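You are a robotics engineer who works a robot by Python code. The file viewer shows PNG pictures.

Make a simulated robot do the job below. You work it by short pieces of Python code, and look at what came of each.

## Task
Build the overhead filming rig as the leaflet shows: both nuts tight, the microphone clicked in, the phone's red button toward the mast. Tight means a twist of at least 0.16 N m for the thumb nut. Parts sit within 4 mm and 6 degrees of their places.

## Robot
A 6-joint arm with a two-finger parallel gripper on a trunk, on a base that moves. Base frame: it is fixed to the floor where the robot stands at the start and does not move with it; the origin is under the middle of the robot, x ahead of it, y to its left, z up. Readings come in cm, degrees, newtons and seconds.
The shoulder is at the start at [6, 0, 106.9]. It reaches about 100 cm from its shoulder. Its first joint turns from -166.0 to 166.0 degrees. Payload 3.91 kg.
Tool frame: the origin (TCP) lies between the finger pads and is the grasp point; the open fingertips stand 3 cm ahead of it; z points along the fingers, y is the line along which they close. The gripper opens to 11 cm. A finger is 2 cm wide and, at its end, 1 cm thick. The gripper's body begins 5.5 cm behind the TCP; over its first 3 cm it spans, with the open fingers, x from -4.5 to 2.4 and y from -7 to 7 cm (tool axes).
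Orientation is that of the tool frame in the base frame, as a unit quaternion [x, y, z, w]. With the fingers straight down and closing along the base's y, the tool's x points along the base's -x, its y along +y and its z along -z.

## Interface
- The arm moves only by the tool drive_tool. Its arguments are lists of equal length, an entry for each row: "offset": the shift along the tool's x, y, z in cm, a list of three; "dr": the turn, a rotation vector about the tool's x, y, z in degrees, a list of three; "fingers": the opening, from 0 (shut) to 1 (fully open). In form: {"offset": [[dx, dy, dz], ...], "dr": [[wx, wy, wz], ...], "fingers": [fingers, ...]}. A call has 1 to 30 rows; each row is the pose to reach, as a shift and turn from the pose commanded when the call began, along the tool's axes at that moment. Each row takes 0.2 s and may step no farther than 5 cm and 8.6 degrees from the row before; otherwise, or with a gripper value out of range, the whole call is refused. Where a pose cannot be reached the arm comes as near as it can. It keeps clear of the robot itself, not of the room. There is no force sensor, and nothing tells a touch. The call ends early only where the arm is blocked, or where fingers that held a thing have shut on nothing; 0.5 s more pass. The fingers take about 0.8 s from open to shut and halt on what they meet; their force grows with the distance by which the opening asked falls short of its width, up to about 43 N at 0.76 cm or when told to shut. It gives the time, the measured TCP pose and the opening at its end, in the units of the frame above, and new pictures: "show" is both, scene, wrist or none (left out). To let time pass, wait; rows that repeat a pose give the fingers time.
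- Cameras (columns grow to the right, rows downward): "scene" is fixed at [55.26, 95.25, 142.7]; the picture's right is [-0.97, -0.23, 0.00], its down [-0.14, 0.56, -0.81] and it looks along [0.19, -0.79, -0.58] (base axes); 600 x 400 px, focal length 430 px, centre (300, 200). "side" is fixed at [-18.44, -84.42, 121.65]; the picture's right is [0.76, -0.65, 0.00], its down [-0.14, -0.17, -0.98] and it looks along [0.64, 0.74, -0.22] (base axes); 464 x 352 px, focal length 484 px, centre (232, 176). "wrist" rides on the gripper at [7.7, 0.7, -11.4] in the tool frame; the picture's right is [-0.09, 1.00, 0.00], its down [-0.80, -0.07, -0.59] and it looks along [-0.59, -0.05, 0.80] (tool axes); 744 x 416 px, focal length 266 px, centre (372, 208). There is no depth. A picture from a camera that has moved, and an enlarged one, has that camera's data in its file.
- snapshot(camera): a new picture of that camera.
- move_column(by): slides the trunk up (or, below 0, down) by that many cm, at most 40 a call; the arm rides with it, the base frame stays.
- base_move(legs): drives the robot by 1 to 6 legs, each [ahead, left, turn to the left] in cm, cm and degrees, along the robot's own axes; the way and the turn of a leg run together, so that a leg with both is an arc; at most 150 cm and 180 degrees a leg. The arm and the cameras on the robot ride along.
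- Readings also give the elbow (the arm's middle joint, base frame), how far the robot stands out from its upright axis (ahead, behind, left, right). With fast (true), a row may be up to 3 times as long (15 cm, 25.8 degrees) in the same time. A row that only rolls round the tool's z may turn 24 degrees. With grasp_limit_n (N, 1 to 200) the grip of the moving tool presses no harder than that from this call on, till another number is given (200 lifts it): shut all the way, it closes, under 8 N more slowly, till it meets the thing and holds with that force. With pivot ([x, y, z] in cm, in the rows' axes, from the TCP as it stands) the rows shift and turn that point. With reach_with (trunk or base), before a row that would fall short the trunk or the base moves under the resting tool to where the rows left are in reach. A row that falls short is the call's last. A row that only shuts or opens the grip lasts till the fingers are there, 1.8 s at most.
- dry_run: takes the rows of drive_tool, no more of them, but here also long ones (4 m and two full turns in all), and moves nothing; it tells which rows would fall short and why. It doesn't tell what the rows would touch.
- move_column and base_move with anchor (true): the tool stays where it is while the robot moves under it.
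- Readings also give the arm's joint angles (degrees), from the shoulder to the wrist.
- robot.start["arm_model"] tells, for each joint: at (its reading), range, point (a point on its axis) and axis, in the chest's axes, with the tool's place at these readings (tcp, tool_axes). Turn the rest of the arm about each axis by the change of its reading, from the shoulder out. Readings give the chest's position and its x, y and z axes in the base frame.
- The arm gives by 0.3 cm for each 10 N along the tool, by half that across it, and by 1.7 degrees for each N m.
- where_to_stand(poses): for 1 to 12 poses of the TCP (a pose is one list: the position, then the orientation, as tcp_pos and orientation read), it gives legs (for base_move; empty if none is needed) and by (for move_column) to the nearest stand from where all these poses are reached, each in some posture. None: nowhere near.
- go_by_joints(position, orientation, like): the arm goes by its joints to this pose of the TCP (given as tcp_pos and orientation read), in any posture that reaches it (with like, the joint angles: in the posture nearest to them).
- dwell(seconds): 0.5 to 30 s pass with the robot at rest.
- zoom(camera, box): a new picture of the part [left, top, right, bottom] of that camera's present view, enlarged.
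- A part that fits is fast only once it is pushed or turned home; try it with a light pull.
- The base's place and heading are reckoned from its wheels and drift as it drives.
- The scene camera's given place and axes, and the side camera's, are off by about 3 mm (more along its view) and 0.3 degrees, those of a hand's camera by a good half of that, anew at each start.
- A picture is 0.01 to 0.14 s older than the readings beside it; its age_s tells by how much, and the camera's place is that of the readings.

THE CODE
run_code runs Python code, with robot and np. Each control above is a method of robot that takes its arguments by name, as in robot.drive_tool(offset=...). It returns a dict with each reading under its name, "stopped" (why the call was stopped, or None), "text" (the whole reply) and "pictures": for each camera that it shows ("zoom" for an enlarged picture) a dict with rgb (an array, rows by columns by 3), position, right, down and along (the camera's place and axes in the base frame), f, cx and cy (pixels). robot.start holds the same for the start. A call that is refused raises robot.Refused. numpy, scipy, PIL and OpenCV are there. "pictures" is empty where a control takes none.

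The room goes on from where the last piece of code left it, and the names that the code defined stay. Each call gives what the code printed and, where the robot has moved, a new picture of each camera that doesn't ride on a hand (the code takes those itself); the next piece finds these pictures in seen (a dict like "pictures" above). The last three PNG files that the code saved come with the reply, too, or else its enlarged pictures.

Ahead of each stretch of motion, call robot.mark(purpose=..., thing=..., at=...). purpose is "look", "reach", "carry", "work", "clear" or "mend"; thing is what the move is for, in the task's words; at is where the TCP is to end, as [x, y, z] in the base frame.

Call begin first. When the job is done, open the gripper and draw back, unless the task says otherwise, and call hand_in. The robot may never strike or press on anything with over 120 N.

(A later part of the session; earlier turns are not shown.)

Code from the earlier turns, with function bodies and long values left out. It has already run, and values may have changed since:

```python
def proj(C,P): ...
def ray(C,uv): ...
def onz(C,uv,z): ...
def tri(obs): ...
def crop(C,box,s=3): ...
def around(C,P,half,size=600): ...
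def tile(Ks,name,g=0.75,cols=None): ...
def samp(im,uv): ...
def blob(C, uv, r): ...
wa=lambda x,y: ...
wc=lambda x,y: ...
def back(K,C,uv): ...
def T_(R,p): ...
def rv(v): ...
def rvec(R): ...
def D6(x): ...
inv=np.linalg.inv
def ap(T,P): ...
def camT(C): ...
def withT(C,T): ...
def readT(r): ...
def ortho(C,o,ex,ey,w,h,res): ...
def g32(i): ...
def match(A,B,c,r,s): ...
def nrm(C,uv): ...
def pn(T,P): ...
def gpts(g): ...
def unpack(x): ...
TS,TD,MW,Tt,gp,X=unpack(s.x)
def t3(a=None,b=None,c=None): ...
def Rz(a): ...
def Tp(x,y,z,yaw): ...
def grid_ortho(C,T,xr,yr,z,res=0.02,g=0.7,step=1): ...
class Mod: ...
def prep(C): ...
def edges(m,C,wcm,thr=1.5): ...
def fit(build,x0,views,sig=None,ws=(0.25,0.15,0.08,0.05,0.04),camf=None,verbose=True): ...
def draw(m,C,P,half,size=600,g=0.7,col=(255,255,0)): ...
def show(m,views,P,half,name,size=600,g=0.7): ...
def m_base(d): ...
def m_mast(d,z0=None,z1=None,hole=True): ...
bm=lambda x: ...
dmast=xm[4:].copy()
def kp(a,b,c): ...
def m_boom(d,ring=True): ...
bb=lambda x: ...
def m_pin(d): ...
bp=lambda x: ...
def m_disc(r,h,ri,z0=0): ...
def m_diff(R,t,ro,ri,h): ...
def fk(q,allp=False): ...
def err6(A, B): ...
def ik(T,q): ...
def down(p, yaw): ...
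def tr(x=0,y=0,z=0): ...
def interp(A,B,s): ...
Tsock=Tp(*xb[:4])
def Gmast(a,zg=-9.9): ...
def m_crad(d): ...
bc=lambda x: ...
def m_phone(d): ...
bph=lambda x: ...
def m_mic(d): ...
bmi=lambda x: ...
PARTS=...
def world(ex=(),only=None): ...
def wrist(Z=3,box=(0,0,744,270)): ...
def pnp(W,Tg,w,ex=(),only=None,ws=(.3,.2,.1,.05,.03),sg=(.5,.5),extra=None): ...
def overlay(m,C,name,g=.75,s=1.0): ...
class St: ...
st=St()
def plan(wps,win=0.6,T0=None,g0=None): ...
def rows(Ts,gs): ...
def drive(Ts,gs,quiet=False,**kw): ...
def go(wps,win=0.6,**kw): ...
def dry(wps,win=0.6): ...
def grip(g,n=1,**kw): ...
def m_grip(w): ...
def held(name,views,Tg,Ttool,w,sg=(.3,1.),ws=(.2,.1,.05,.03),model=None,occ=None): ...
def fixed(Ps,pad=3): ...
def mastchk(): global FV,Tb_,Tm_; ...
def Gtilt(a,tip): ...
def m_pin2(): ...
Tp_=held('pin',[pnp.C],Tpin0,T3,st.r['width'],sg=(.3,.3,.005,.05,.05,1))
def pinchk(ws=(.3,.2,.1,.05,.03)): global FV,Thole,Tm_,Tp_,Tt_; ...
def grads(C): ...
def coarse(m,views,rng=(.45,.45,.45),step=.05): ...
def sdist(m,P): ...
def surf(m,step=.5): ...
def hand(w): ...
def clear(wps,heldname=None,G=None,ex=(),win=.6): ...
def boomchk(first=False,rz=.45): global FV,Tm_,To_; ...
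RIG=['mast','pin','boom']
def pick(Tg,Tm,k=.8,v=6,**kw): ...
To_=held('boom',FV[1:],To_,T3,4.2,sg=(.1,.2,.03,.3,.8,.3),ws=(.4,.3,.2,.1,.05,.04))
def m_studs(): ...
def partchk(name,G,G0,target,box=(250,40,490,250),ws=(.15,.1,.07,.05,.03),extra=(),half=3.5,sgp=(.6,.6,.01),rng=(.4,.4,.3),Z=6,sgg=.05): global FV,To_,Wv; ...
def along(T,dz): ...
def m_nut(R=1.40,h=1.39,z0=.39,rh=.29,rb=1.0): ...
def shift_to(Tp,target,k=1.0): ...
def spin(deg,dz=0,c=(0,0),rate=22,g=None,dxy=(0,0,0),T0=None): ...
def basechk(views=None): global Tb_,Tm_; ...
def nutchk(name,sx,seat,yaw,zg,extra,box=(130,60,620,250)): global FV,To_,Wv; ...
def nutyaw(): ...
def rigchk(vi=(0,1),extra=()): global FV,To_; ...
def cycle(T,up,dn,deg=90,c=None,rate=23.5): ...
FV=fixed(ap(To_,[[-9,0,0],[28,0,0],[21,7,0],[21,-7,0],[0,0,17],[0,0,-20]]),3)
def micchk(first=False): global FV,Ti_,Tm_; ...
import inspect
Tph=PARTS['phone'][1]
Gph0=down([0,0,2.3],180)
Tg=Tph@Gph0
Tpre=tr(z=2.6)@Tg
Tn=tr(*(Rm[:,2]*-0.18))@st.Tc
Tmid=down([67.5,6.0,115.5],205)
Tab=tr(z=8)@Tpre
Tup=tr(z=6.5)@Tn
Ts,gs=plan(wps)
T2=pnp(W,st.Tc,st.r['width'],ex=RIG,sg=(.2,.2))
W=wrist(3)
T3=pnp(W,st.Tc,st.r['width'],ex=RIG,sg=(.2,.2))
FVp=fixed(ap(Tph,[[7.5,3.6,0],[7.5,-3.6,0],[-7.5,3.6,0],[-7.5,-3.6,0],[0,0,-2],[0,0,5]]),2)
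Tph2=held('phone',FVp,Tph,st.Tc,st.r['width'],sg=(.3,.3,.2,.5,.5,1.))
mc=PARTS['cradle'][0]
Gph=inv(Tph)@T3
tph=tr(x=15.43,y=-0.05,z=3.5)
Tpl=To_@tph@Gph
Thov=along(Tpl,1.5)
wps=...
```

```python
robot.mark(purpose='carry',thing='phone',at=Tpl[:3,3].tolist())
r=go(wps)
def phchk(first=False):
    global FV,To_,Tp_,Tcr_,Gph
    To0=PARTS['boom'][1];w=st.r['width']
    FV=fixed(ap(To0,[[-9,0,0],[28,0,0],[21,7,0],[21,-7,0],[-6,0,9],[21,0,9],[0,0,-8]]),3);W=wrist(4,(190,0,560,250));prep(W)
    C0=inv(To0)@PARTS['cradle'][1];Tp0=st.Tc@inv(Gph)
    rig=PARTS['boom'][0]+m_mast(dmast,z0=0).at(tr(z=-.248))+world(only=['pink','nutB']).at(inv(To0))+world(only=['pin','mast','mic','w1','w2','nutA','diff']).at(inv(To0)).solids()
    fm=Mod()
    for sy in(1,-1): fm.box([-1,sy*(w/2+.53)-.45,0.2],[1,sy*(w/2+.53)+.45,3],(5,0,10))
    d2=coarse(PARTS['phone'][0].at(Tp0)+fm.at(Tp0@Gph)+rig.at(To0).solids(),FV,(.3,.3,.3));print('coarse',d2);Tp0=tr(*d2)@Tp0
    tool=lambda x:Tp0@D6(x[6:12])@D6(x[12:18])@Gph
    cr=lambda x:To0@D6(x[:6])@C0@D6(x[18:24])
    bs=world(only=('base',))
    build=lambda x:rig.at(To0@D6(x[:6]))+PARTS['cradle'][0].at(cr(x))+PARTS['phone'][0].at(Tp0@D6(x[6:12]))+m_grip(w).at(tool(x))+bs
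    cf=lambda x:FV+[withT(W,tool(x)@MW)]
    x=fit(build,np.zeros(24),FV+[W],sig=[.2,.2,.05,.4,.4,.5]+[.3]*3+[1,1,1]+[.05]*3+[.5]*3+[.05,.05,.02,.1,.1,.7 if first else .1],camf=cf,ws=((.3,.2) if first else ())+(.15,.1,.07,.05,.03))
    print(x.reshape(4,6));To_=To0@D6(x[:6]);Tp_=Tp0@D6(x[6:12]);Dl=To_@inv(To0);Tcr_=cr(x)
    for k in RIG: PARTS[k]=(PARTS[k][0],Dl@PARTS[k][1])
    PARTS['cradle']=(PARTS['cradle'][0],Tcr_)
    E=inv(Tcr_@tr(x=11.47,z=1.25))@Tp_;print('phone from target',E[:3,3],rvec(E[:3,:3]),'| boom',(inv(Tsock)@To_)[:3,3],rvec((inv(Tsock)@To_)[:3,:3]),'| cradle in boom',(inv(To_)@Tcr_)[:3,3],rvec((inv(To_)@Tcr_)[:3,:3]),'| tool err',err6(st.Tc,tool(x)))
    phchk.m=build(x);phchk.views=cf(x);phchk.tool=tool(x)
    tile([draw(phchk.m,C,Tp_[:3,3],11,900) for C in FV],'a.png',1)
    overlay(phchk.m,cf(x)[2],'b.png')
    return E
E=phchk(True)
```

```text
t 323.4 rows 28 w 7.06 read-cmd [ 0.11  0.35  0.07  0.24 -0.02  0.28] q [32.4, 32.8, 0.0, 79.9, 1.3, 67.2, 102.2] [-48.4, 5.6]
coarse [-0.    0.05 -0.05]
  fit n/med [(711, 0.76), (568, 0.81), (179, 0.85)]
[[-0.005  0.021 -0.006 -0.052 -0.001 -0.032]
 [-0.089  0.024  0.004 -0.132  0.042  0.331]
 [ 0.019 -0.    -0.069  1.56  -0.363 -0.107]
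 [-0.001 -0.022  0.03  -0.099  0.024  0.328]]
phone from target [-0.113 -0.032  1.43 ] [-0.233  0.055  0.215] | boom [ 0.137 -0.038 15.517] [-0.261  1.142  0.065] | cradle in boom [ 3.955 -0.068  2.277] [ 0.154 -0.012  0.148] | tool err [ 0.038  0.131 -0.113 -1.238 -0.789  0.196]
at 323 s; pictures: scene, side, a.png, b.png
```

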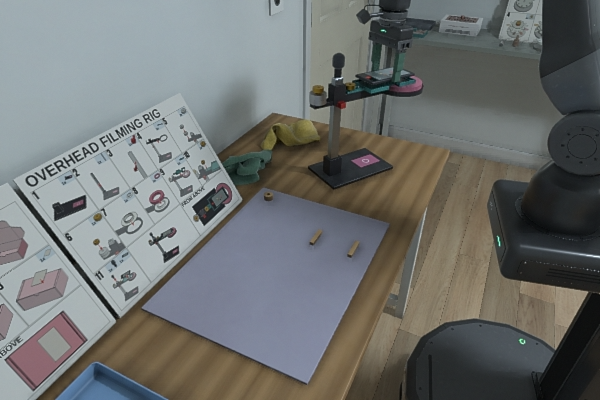

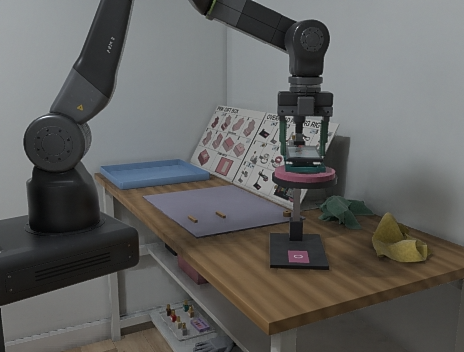

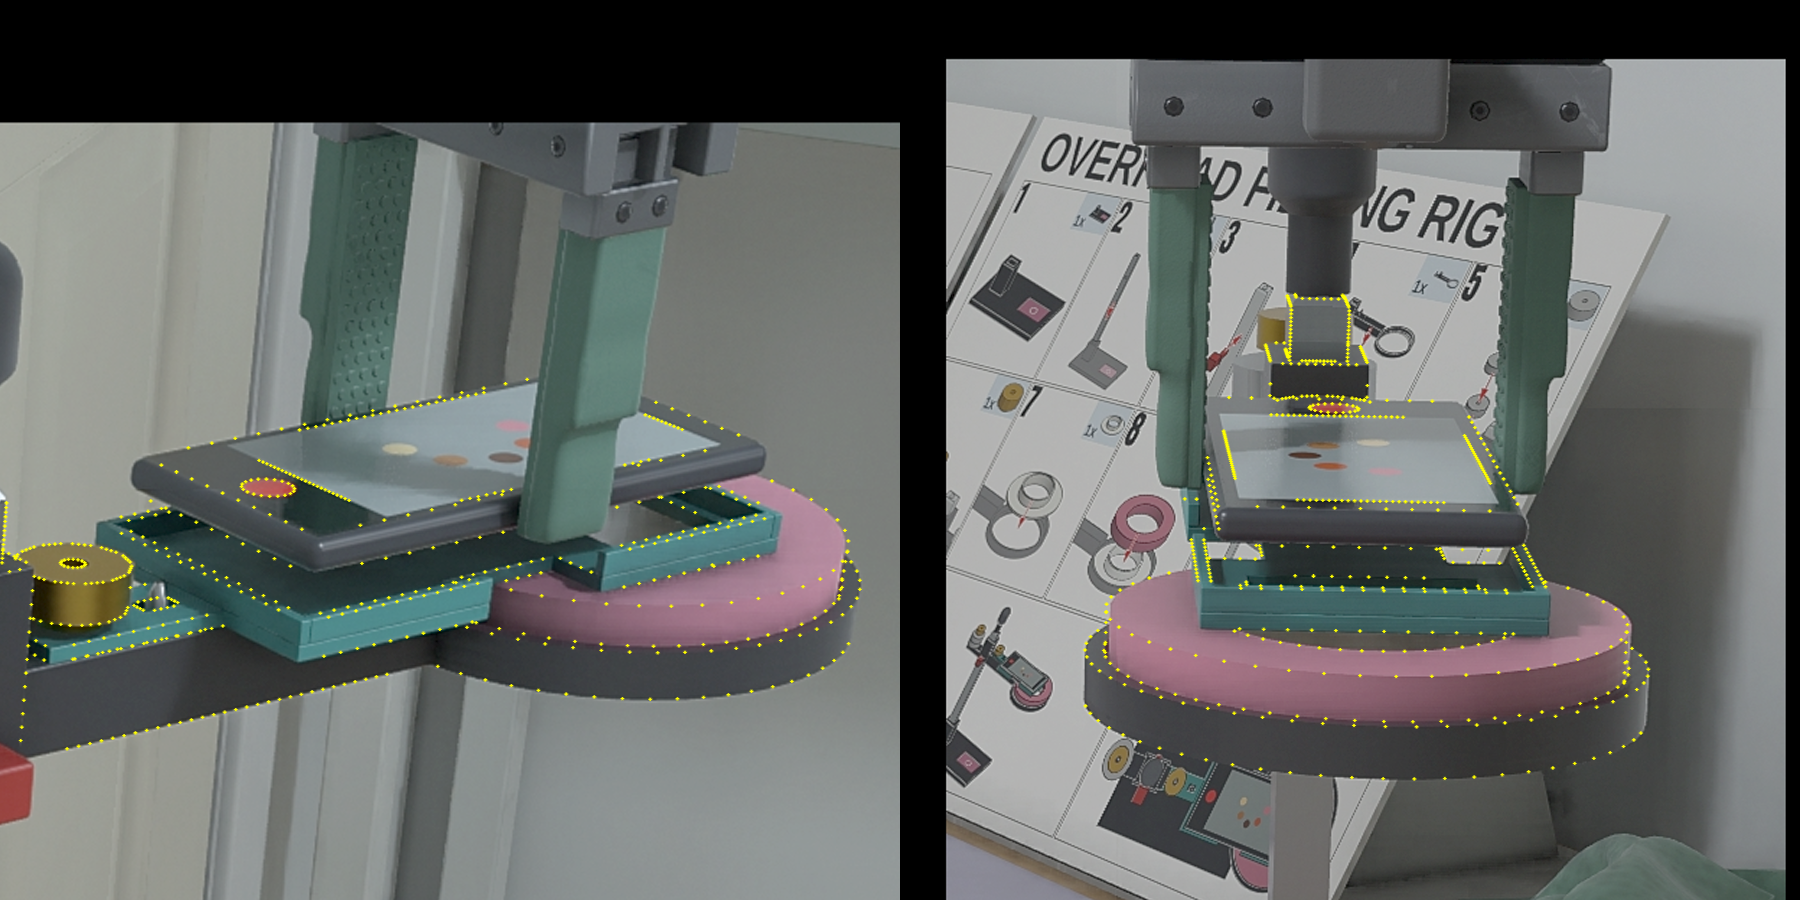

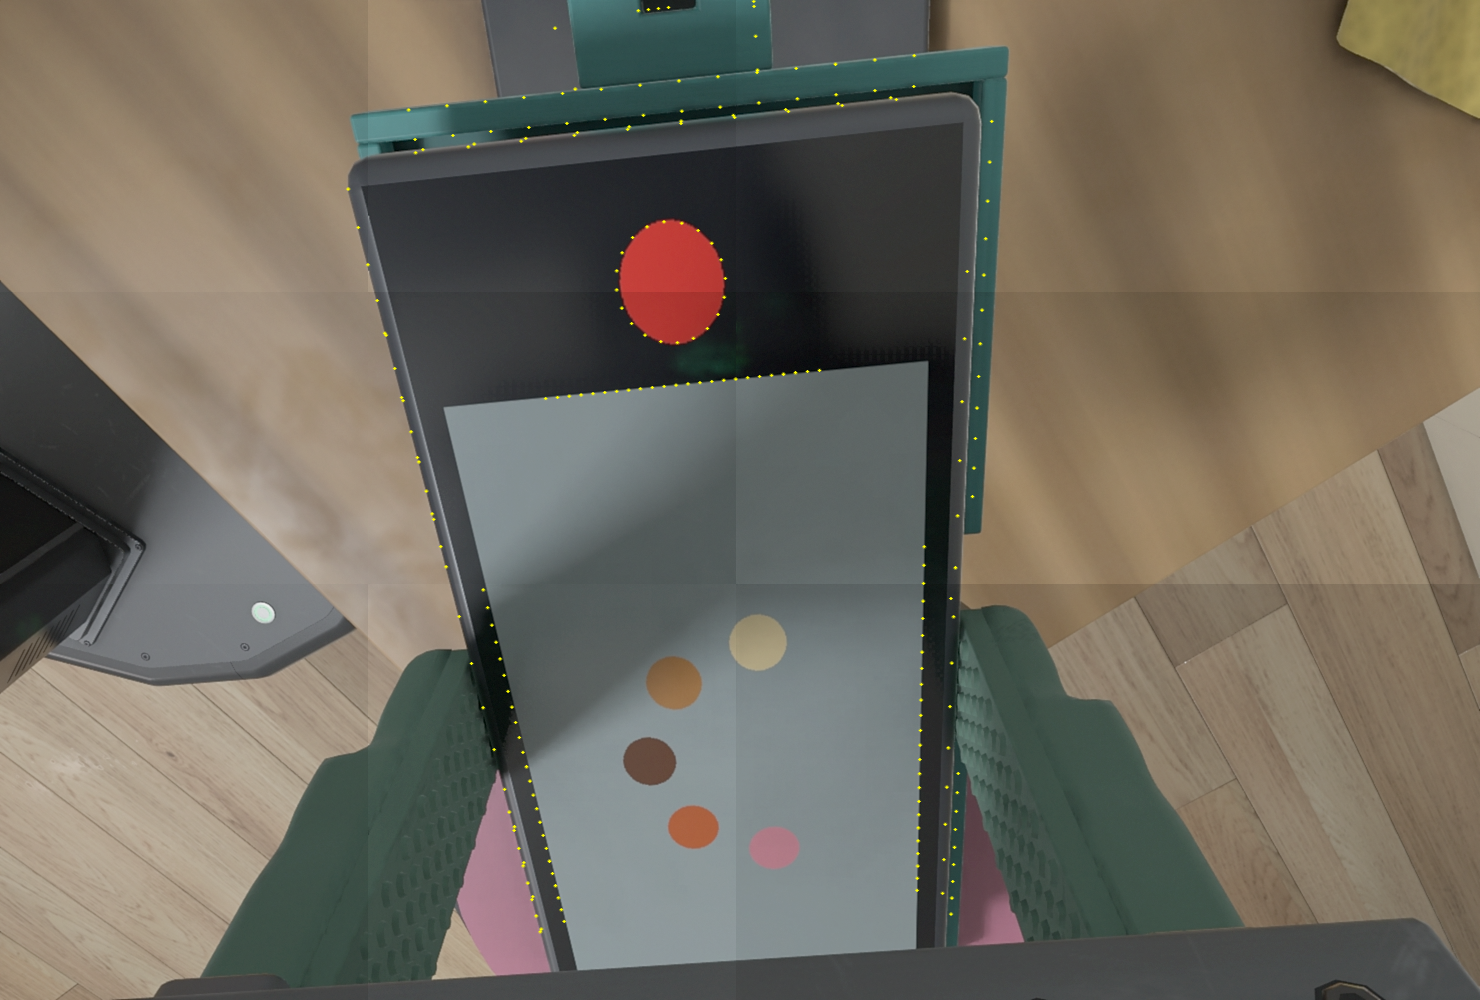

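```python
mp=PARTS['phone'][0]
allP=[np.array(p) for p in mp.P]
for p in allP[:6]: print(p.min(0),p.max(0))
scr=np.concatenate(allP[:4]);sx=(scr[:,0].max()+scr[:,0].min())/2;sl=np.ptp(scr[:,0]);sw=np.ptp(scr[:,1]);rx=allP[4][:,0].mean();print(sx,sl,sw,rx)
Wp=phchk.views[2];w=st.r['width']
# phone in the hand, from the wrist picture alone (screen and button only)
def m_scr():
    m=Mod();m.rect([sx,0,0],[sl/2,0,0],[0,sw/2,0],40);m.circ([rx,0,0],.63,'flat',30);m.obox([-7.2,-3.5,-.84],[7.2,3.5,-.06]);return m
Wt=withT(Wp,MW)
x=fit(lambda x:m_scr().at(inv(Gph)@D6(x))+m_grip(w),np.zeros(6),[Wt],sig=[.1,.1,.05,.2,.5,.3],ws=(.15,.1,.05,.03));print('phone in hand',x,fit.sd)
Pt=inv(Gph)@D6(x)
Ct0=Pt@inv(Tp_)@Tcr_
for y0 in(-.1,0,.1):
    x2=fit(lambda x:PARTS['cradle'][0].at(Ct0@tr(y=y0)@tr(x=11.47)@D6(x)@tr(x=-11.47))+m_scr().at(Pt).solids()+m_grip(w),np.zeros(6),[Wt],sig=[.2,.2,.03,.1,.1,.3],ws=(.15,.1,.05,.03))
    Ct=Ct0@tr(y=y0)@tr(x=11.47)@D6(x2)@tr(x=-11.47);E=inv(Ct@tr(x=11.47,z=1.25))@Pt;print(y0,E[:3,3],rvec(E[:3,:3]))
    if y0==0: overlay(PARTS['cradle'][0].at(Ct)+m_phone([14.5,7.1,sx,sl,sw,rx]).at(Pt)+m_grip(w),Wt,'b.png')
```

```text
[-2.268 -2.984  0.   ] [ 3.748 -2.984  0.   ]
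[ 6.112 -1.671  0.   ] [6.112 1.671 0.   ]
[-2.268  2.984  0.   ] [3.748 2.984 0.   ]
[-4.632 -1.671  0.   ] [-4.632  1.671  0.   ]
[-6.365 -0.63   0.   ] [-5.105  0.63   0.   ]
[-5.506  3.211 -0.25 ] [ 5.506  3.211 -0.25 ]
0.7401046911313367 10.744230587221011 5.967679715169727 -5.735401407918146
  fit n/med [(150, 0.14)]
phone in hand [ 0.003  0.001  0.001 -0.024 -0.056  0.042] [0.006 0.003 0.009 0.183 0.24  0.047]
  fit n/med [(73, 0.43)]
-0.1 [-0.088  0.095  1.496] [-0.248  0.064  0.009]
  fit n/med [(66, 0.34)]
0 [-0.083 -0.13   1.427] [-0.232  0.051  0.261]
  fit n/med [(66, 0.34)]
0.1 [-0.083 -0.13   1.428] [-0.232  0.051  0.261]
at 323 s; pictures: b.png
```

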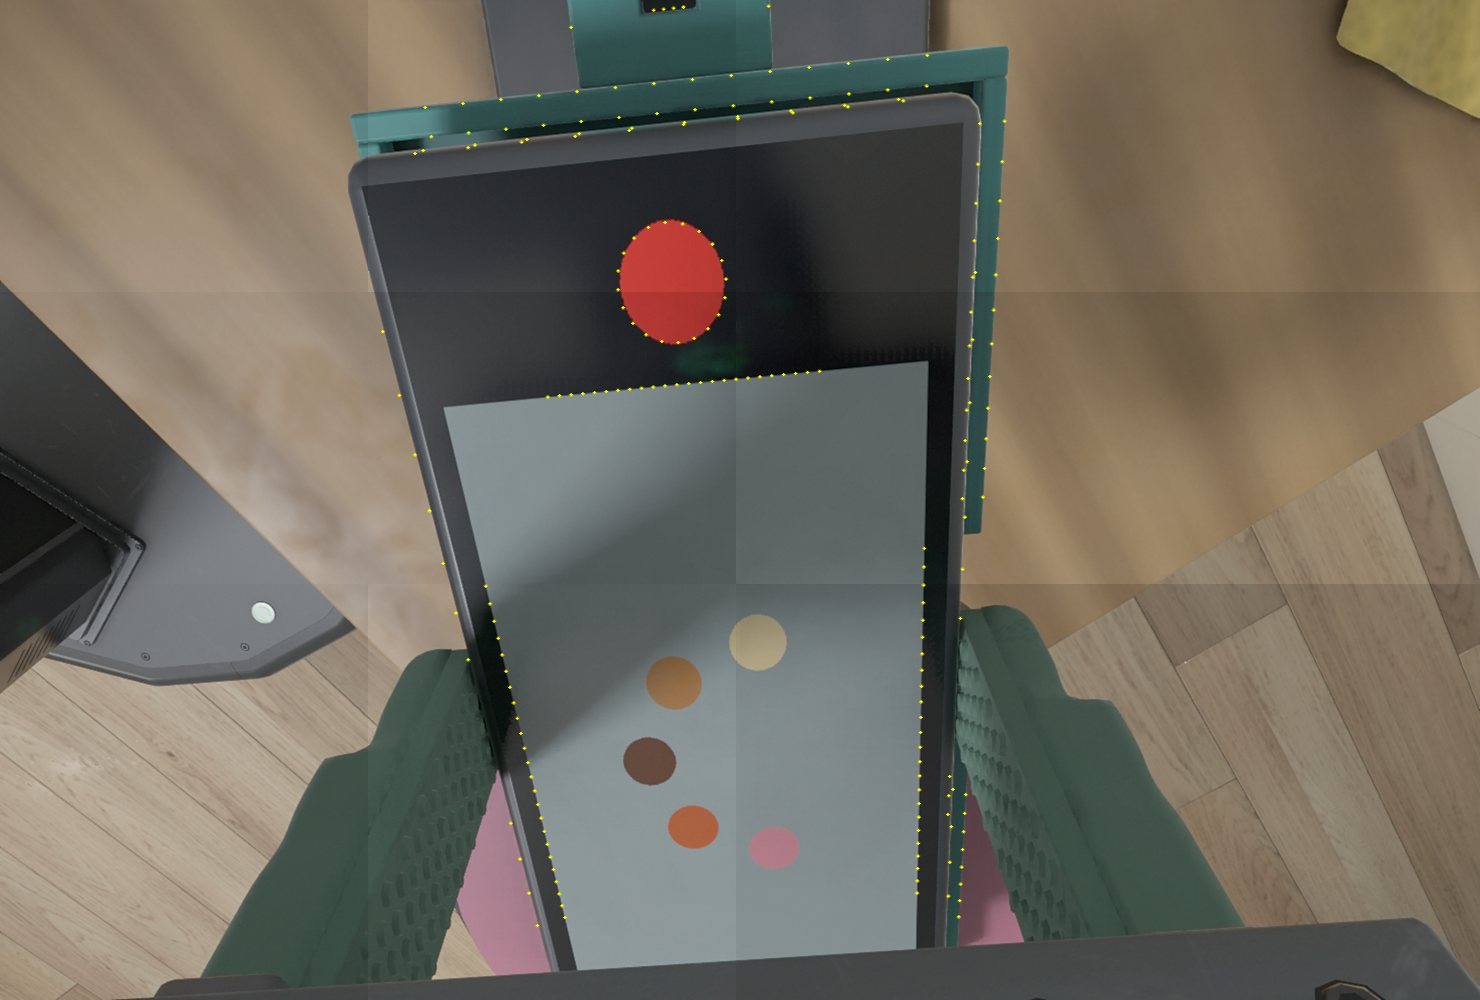

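```python
def phfix(Tp0,Tc0,ws=(.15,.1,.05,.03)):
    oc=world(only=['pin','mast','mic','w1','w2','nutA','diff','pink','nutB','boom']).solids()
    b=lambda x:m_scr().at(Tp0@D6(x[:6]))+PARTS['cradle'][0].at(Tc0@tr(x=11.47)@D6(x[6:])@tr(x=-11.47))+oc+m_grip(st.r['width']).at(st.Tc)
    x=fit(b,np.zeros(12),FV,sig=[.2]*3+[.5]*3+[.2]*3+[.3]*3,ws=ws)
    Tp=Tp0@D6(x[:6]);Tc=Tc0@tr(x=11.47)@D6(x[6:])@tr(x=-11.47);E=inv(Tc@tr(x=11.47,z=1.25))@Tp
    print('fixed only',E[:3,3],rvec(E[:3,:3]),x.reshape(2,6),fit.sd.reshape(2,6));phfix.m=b(x);return Tp,Tc,E
Tpf,Tcf,Ef=phfix(Tp_,Tcr_)
tile([draw(phfix.m+m_phone([14.5,7.06,sx,sl,sw,rx]).at(Tpf),FV[1],Tp_[:3,3]-[0,0,1.5],5.5,1100)],'a.png',1)
# outline of the phone's near end and cradle corners, straight from the wrist picture
def bp(C,uv,T,z):
    d=C['along']+C['right']*(uv[0]-C['cx'])/C['f']+C['down']*(uv[1]-C['cy'])/C['f'];o=ap(inv(T),C['position']);d=inv(T)[:3,:3]@d;return o+d*(z-o[2])/d[2]
for uv in[(352,115),(1008,47),(982,532),(964,533)]: print('cradle',bp(Wt,uv,Pt,-1.43-.3))
for uv in[(348,182),(980,118),(418,450),(966,450),(541,930),(946,930)]: print('phone',bp(Wt,uv,Pt,-.2))
```

```text
fit n/med [(315, 0.38), (312, 0.6)]
fixed only [-0.119 -0.126  1.447] [-0.413  0.054  0.183] [[ 0.001 -0.03   0.003 -0.159 -0.001 -0.033]
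 [ 0.008  0.064 -0.014  0.02  -0.    -0.001]] [[0.009 0.005 0.002 0.081 0.028 0.099]
 [0.017 0.008 0.004 0.077 0.048 0.094]]
cradle [-7.632 -3.719 -1.73 ]
cradle [-7.594  4.108 -1.73 ]
cradle [-1.736  4.108 -1.73 ]
cradle [-1.745  3.841 -1.73 ]
phone [-7.055 -3.5   -0.2  ]
phone [-7.024  3.52  -0.2  ]
phone [-4.092 -3.491 -0.2  ]
phone [-3.461  3.522 -0.2  ]
phone [ 4.165 -3.506 -0.2  ]
phone [ 4.807  3.529 -0.2  ]
at 323 s; pictures: a.png
```

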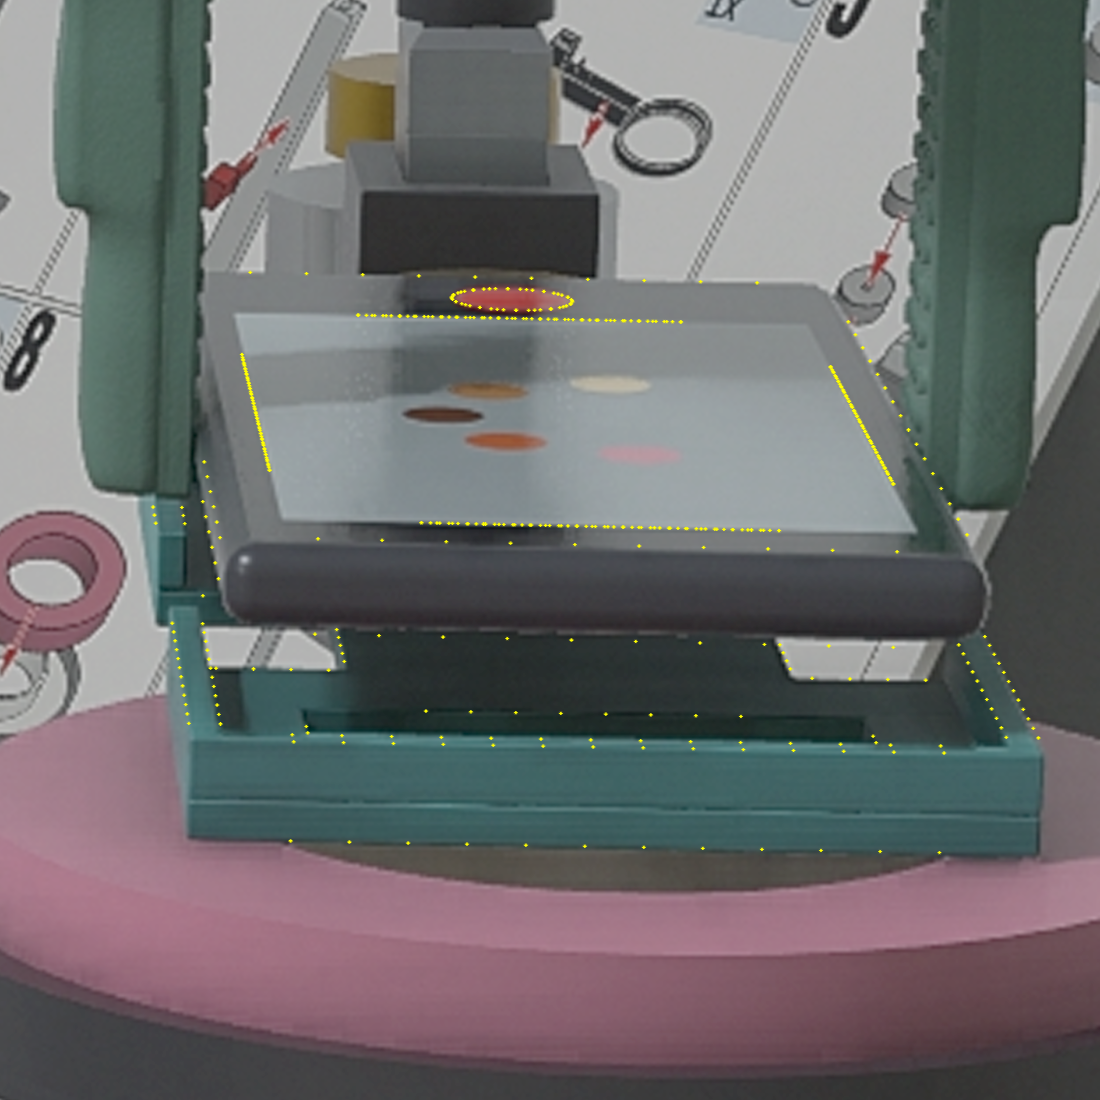

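```python
PARTS['cradle']=(PARTS['cradle'][0],Tcf);PARTS['phone']=(m_phone([14.5,7.04,sx,sl,sw,rx]),Tpf)
Rc=Tcf[:3,:3]
T1=tr(*(Rc@np.array([.08,.11,-.72])))@st.Tc
r=go([(T1,2,10,None)],.4)
def ph2(dz):
    global FV,Tpf,Tcf,Pt,Wt
    To0=PARTS['boom'][1];w=st.r['width']
    FV=fixed(ap(To0,[[-9,0,0],[28,0,0],[21,7,0],[21,-7,0],[-6,0,9],[21,0,9],[0,0,-8]]),3);W=wrist(4,(190,0,560,250));prep(W);Wt=withT(W,MW)
    Tp0=Tpf.copy();Tp0[:3,3]=ap(Tcf,[11.47,0,1.25+dz])
    Tpf,Tcf,Ef=phfix(Tp0,Tcf,ws=(.2,.15,.1,.05,.03))
    x=fit(lambda x:m_scr().at(Pt@D6(x))+m_grip(w),np.zeros(6),[Wt],sig=[.1,.1,.05,.2,.5,.3],ws=(.15,.1,.05,.03));print('phone in hand',x);Pt=Pt@D6(x)
    Ct0=Pt@inv(Tpf)@Tcf;f=lambda x:Ct0@tr(x=11.47)@D6(x)@tr(x=-11.47)
    x2=fit(lambda x:PARTS['cradle'][0].at(f(x))+m_scr().at(Pt).solids()+m_grip(w),np.zeros(6),[Wt],sig=[.2,.2,.03,.1,.1,.3],ws=(.12,.1,.05,.03))
    E=inv(f(x2)@tr(x=11.47,z=1.25))@Pt;print('wrist only',E[:3,3],rvec(E[:3,:3]))
    tile([draw(phfix.m,C,Tpf[:3,3],h,900) for C,h in zip(FV,(10,6))],'a.png',1)
    overlay(PARTS['cradle'][0].at(f(x2))+m_scr().at(Pt)+m_grip(w),Wt,'b.png')
    return Ef,E
Ef,Ew=ph2(.72)
```

```text
t 324.5 rows 4 w 7.06 read-cmd [ 0.29  0.21 -0.08  0.24 -0.02  0.28] q [32.6, 33.6, 0.0, 80.1, 1.3, 66.2, 102.0] [-48.4, 5.6]
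Traceback (most recent call last):
  File "code106", line 18, in <module>
    Ef,Ew=ph2(.72)
          ~~~^^^^^
  File "code106", line 8, in ph2
    FV=fixed(ap(To0,[[-9,0,0],[28,0,0],[21,7,0],[21,-7,0],[-6,0,9],[21,0,9],[0,0,-8]]),3);W=wrist(4,(190,0,560,250));prep(W);Wt=withT(W,MW)
  File "code21", line 6, in fixed
    C=withT(robot.start['pictures'][cam],T);H,W=C['rgb'].shape[:2];uv=proj(C,np.atleast_2d(Ps));p=pad*C['f']/110
                                                                      ~~~~^^^^^^^^^^^^^^^^^^^^^
  File "code4", line 8, in proj
    q=(np.asarray(P,float)-C['position'])@Rc(C)
                                          ~~^^^
TypeError: 'numpy.ndarray' object is not callable
at 325 s; pictures: scene, side
```

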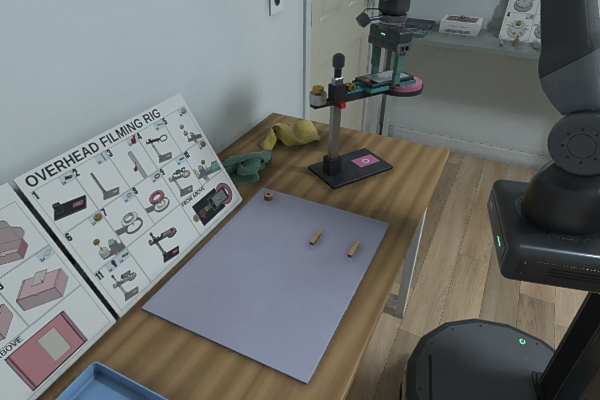

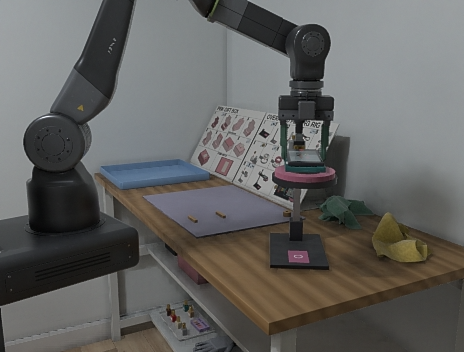

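```python
def Rc(C): return np.stack([C['right'],C['down'],C['along']],1)
import linecache
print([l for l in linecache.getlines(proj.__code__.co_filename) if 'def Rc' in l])
Ef,Ew=ph2(.6)
```

```text
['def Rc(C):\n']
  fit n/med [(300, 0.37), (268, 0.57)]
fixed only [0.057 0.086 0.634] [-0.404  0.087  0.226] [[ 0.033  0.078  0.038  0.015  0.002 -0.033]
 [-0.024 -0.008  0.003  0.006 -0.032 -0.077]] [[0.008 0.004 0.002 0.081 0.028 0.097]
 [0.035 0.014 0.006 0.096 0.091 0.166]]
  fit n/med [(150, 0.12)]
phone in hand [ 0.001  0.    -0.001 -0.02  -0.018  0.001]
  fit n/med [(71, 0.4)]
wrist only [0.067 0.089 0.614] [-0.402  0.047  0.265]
at 325 s; pictures: a.png, b.png
```

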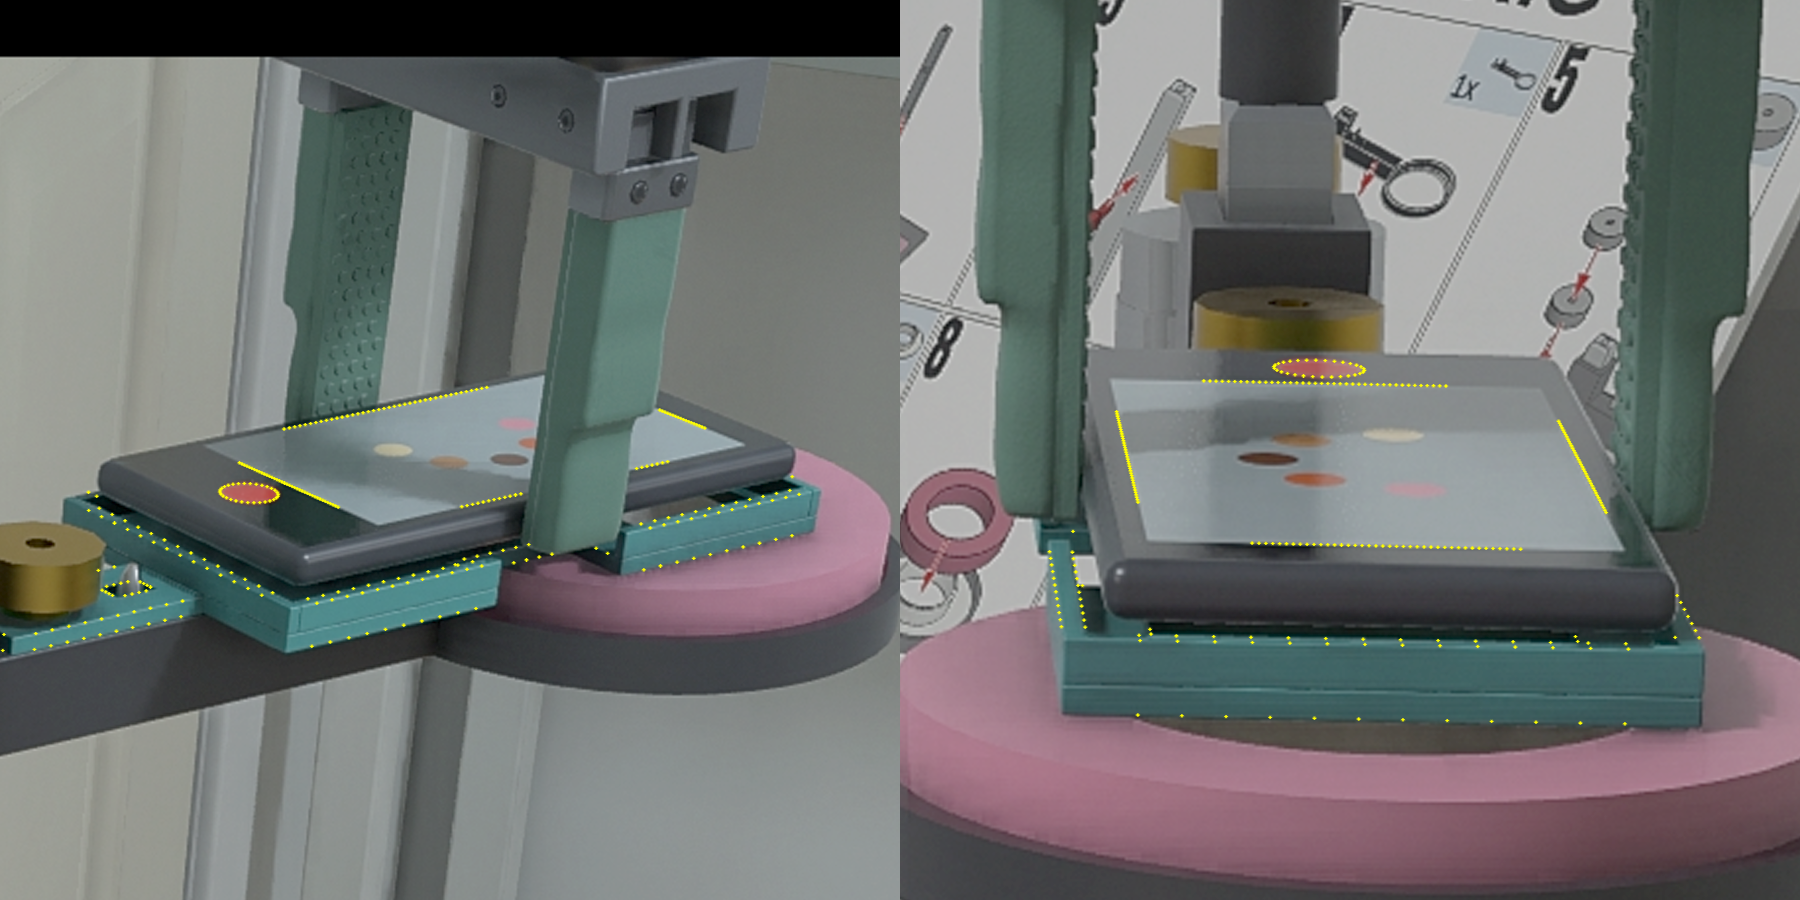

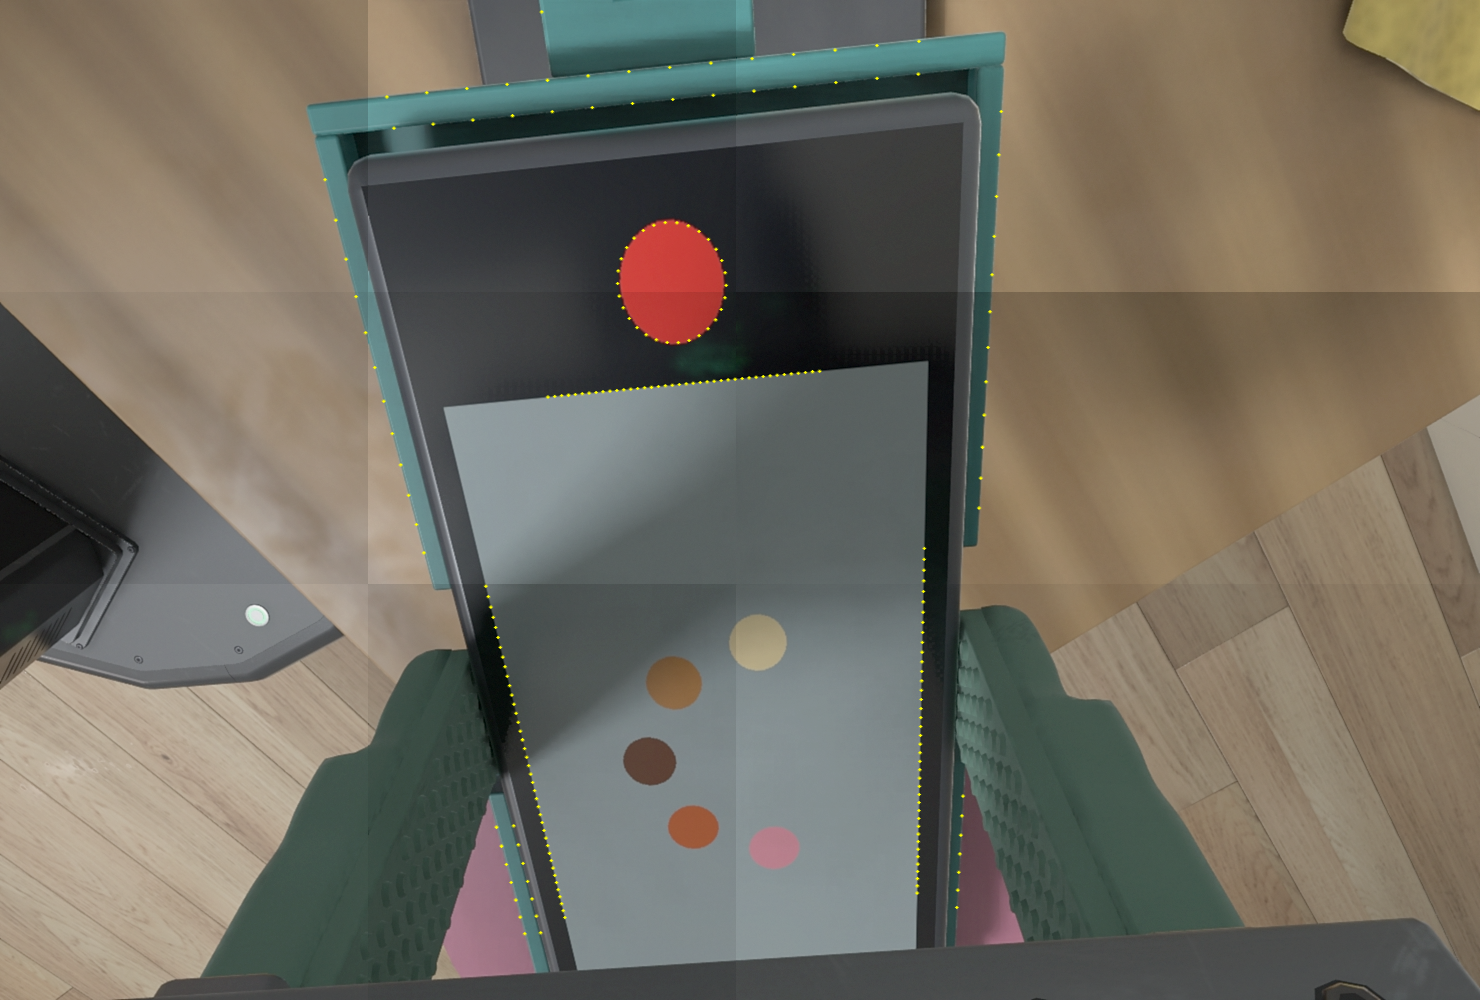

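```python
Rcr=Tcf[:3,:3]
Ta=tr(*(Rcr@np.array([-.04,-.06,-.02])))@st.Tc
Tb=tr(*(Rcr@np.array([-.04,-.06,-.58])))@st.Tc
r=go([(Ta,.5,10,None),(Tb,1.2,10,None)],.3)
Ef,Ew=ph2(.05)
```

```text
t 325.7 rows 5 w 7.06 read-cmd [ 0.08  0.24 -0.09  0.24 -0.02  0.28] q [32.5, 33.8, 0.0, 80.7, 1.3, 65.4, 102.1] [-48.4, 5.6]
  fit n/med [(287, 0.33), (300, 0.58)]
fixed only [-0.01  -0.052  0.14 ] [-0.436  0.026 -0.194] [[-0.006 -0.069  0.09  -0.025 -0.016 -0.016]
 [ 0.003 -0.017  0.     0.007  0.046  0.404]] [[0.008 0.004 0.002 0.082 0.028 0.099]
 [0.025 0.007 0.005 0.081 0.062 0.087]]
  fit n/med [(150, 0.12)]
phone in hand [ 0.     0.    -0.    -0.018 -0.001 -0.001]
  fit n/med [(82, 0.41)]
wrist only [ 0.013 -0.069  0.108] [-0.428  0.027  0.054]
at 326 s; pictures: scene, side, a.png, b.png
```

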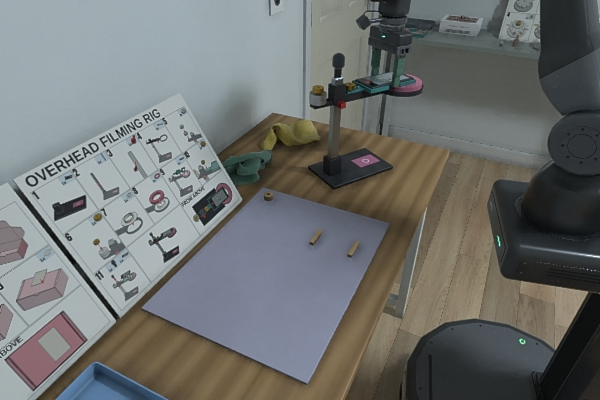

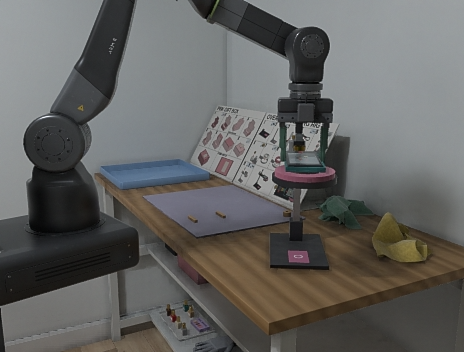

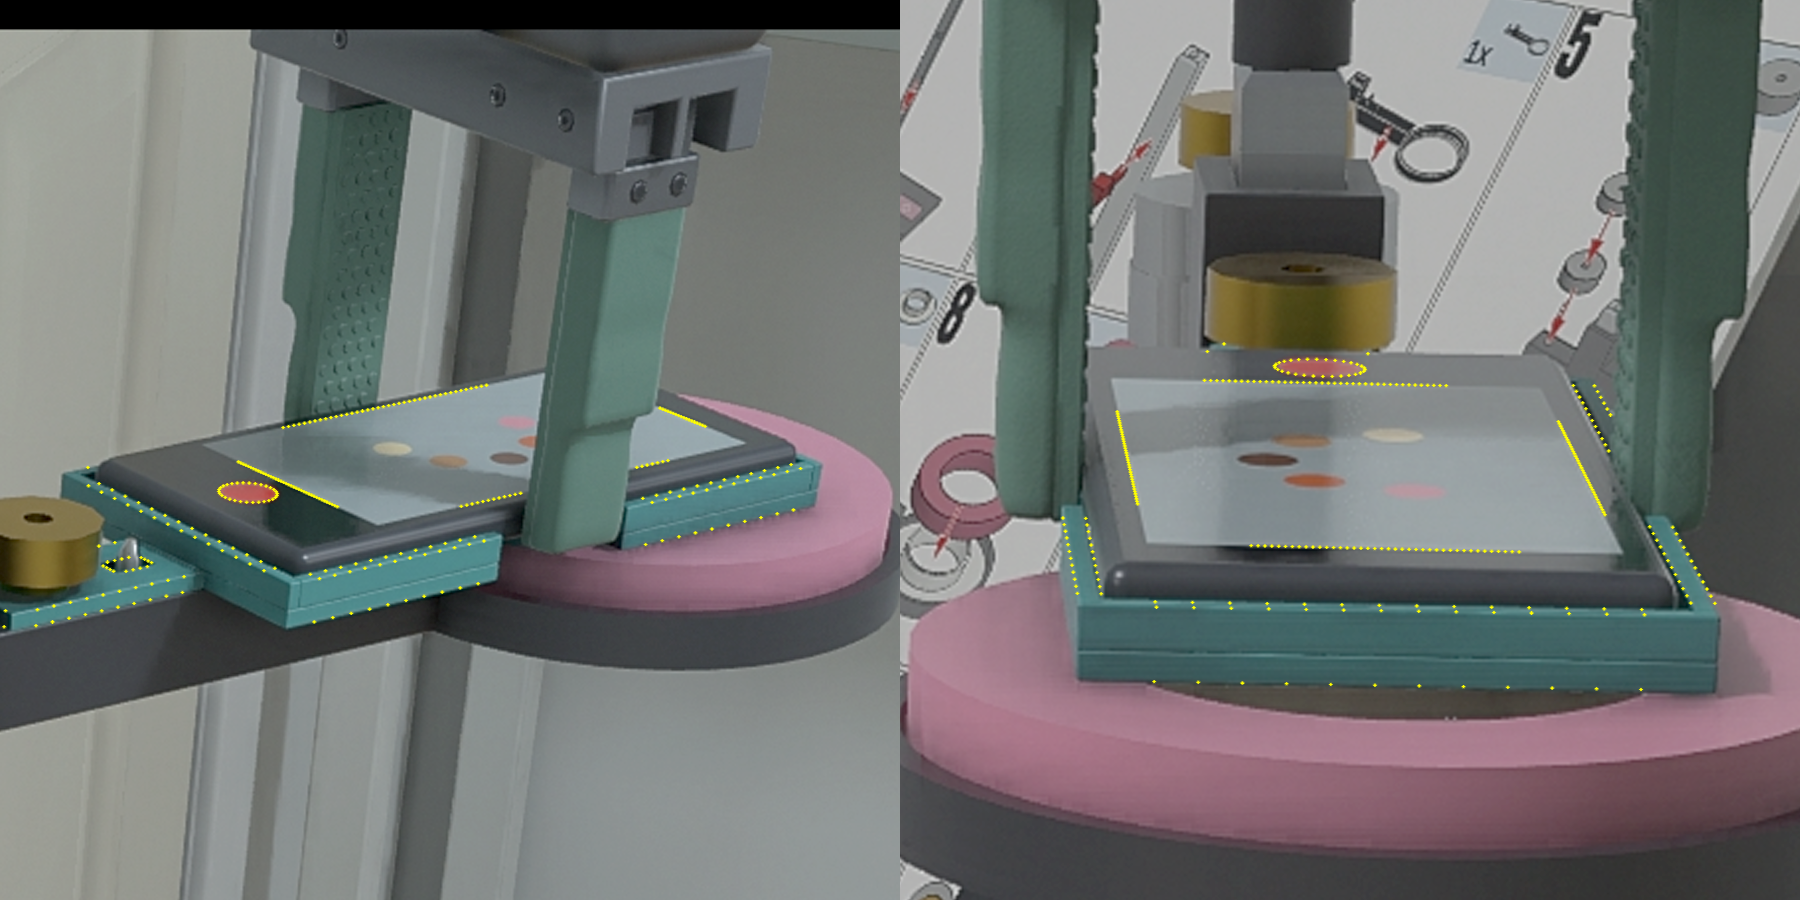

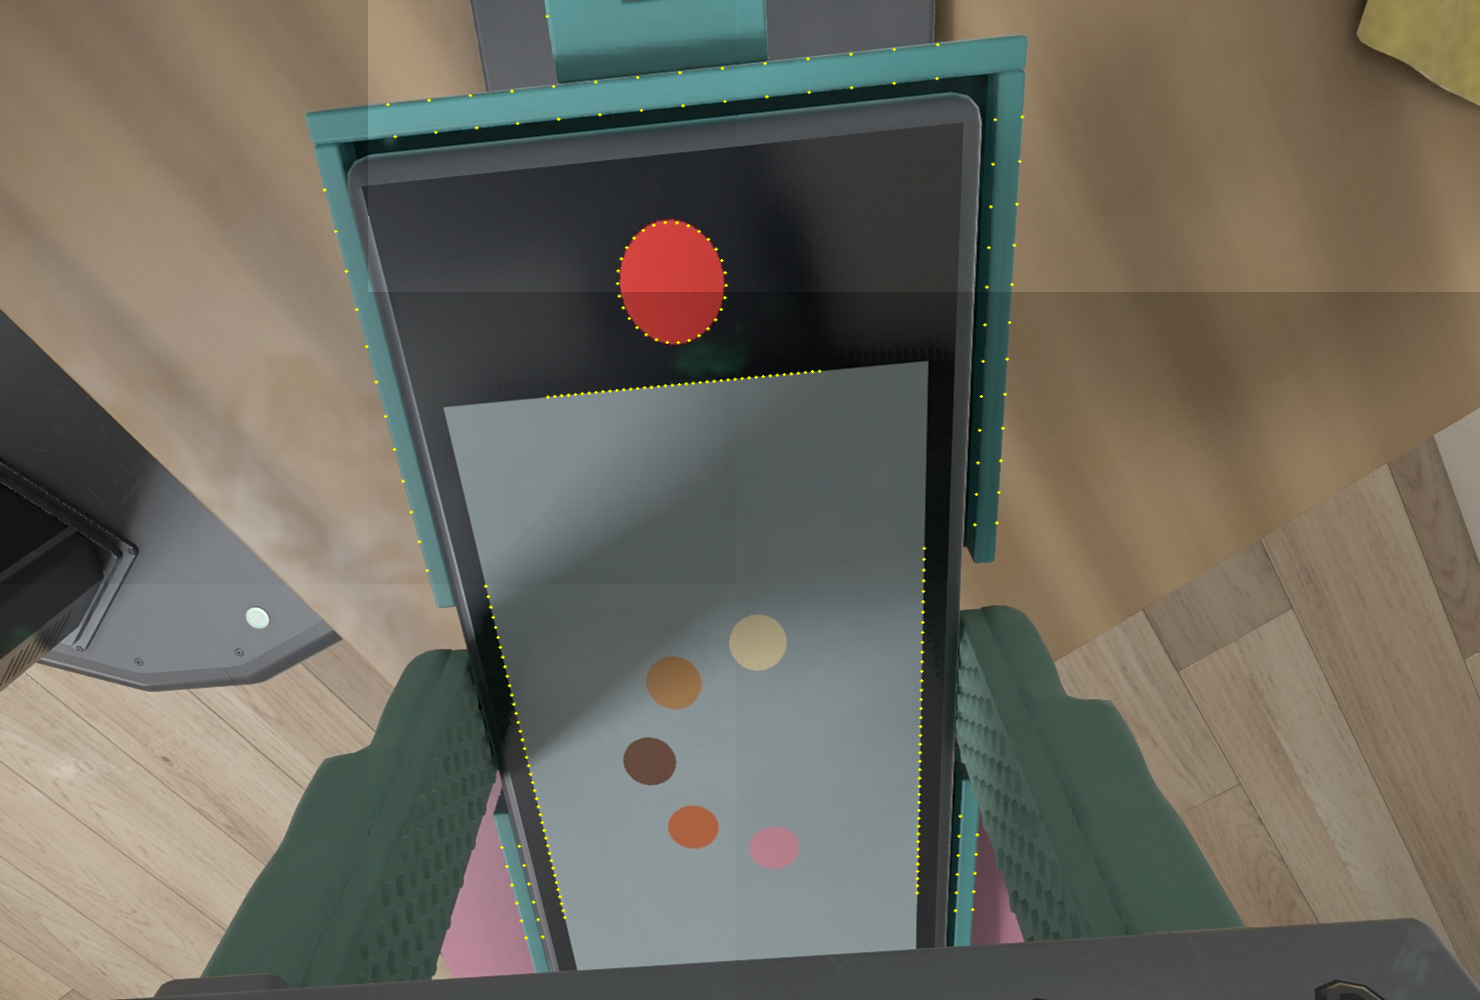

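```python
Tb=tr(*(Rcr@np.array([0,.01,-.11])))@st.Tc
drive([Tb],[0])
Tend=tr(x=-12,y=6,z=17)@Tb
robot.mark(purpose='clear',thing='phone',at=Tend[:3,3].tolist())
grip(8.6)
To0=PARTS['boom'][1]
FV=fixed(ap(To0,[[-9,0,0],[28,0,0],[21,7,0],[21,-7,0],[-6,0,9],[21,0,9],[0,0,-8]]),3)
Tp0=Tpf.copy();Tp0[:3,3]=ap(Tcf,[11.47,-.03,1.25])
Tpf,Tcf,Ef=phfix(Tp0,Tcf,ws=(.3,.2,.15,.1,.05,.03))
PARTS['phone']=(PARTS['phone'][0],Tpf);PARTS['cradle']=(PARTS['cradle'][0],Tcf)
tile([draw(phfix.m,C,Tpf[:3,3],h,900) for C,h in zip(FV,(10,6))],'a.png',1)
wps=[(tr(z=7)@st.Tc,9,20,None),(Tend,16,20,None)];dry(wps);clear(wps)
```

```text
t 326.4 rows 1 w 7.06 read-cmd [ 0.17  0.2   0.12  0.24 -0.02  0.28] q [32.5, 33.9, 0.0, 80.7, 1.3, 65.4, 102.1] [-48.4, 5.6]
t 326.9 rows 1 w 8.66 read-cmd [0.13 0.16 0.13 0.05 0.14 0.28] q [32.5, 34.0, 0.0, 80.6, 1.3, 65.5, 102.0] [-48.4, 5.6]
  fit n/med [(305, 0.41), (338, 0.54)]
fixed only [ 0.019  0.024 -0.07 ] [-0.435 -0.077 -0.017] [[ 0.037  0.057 -0.101  0.177  0.123  0.03 ]
 [ 0.014  0.006 -0.032  0.177  0.226 -0.148]] [[0.009 0.004 0.003 0.082 0.03  0.098]
 [0.016 0.005 0.004 0.067 0.04  0.054]]
12 rows; max step 3.25 0.0 every row is in reach
clearance 0.8 1.0 2.3 4.0 5.8 7.7 9.6 11.6 13.5 15.5 16.7 16.9
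at 327 s; pictures: scene, side, a.png
```

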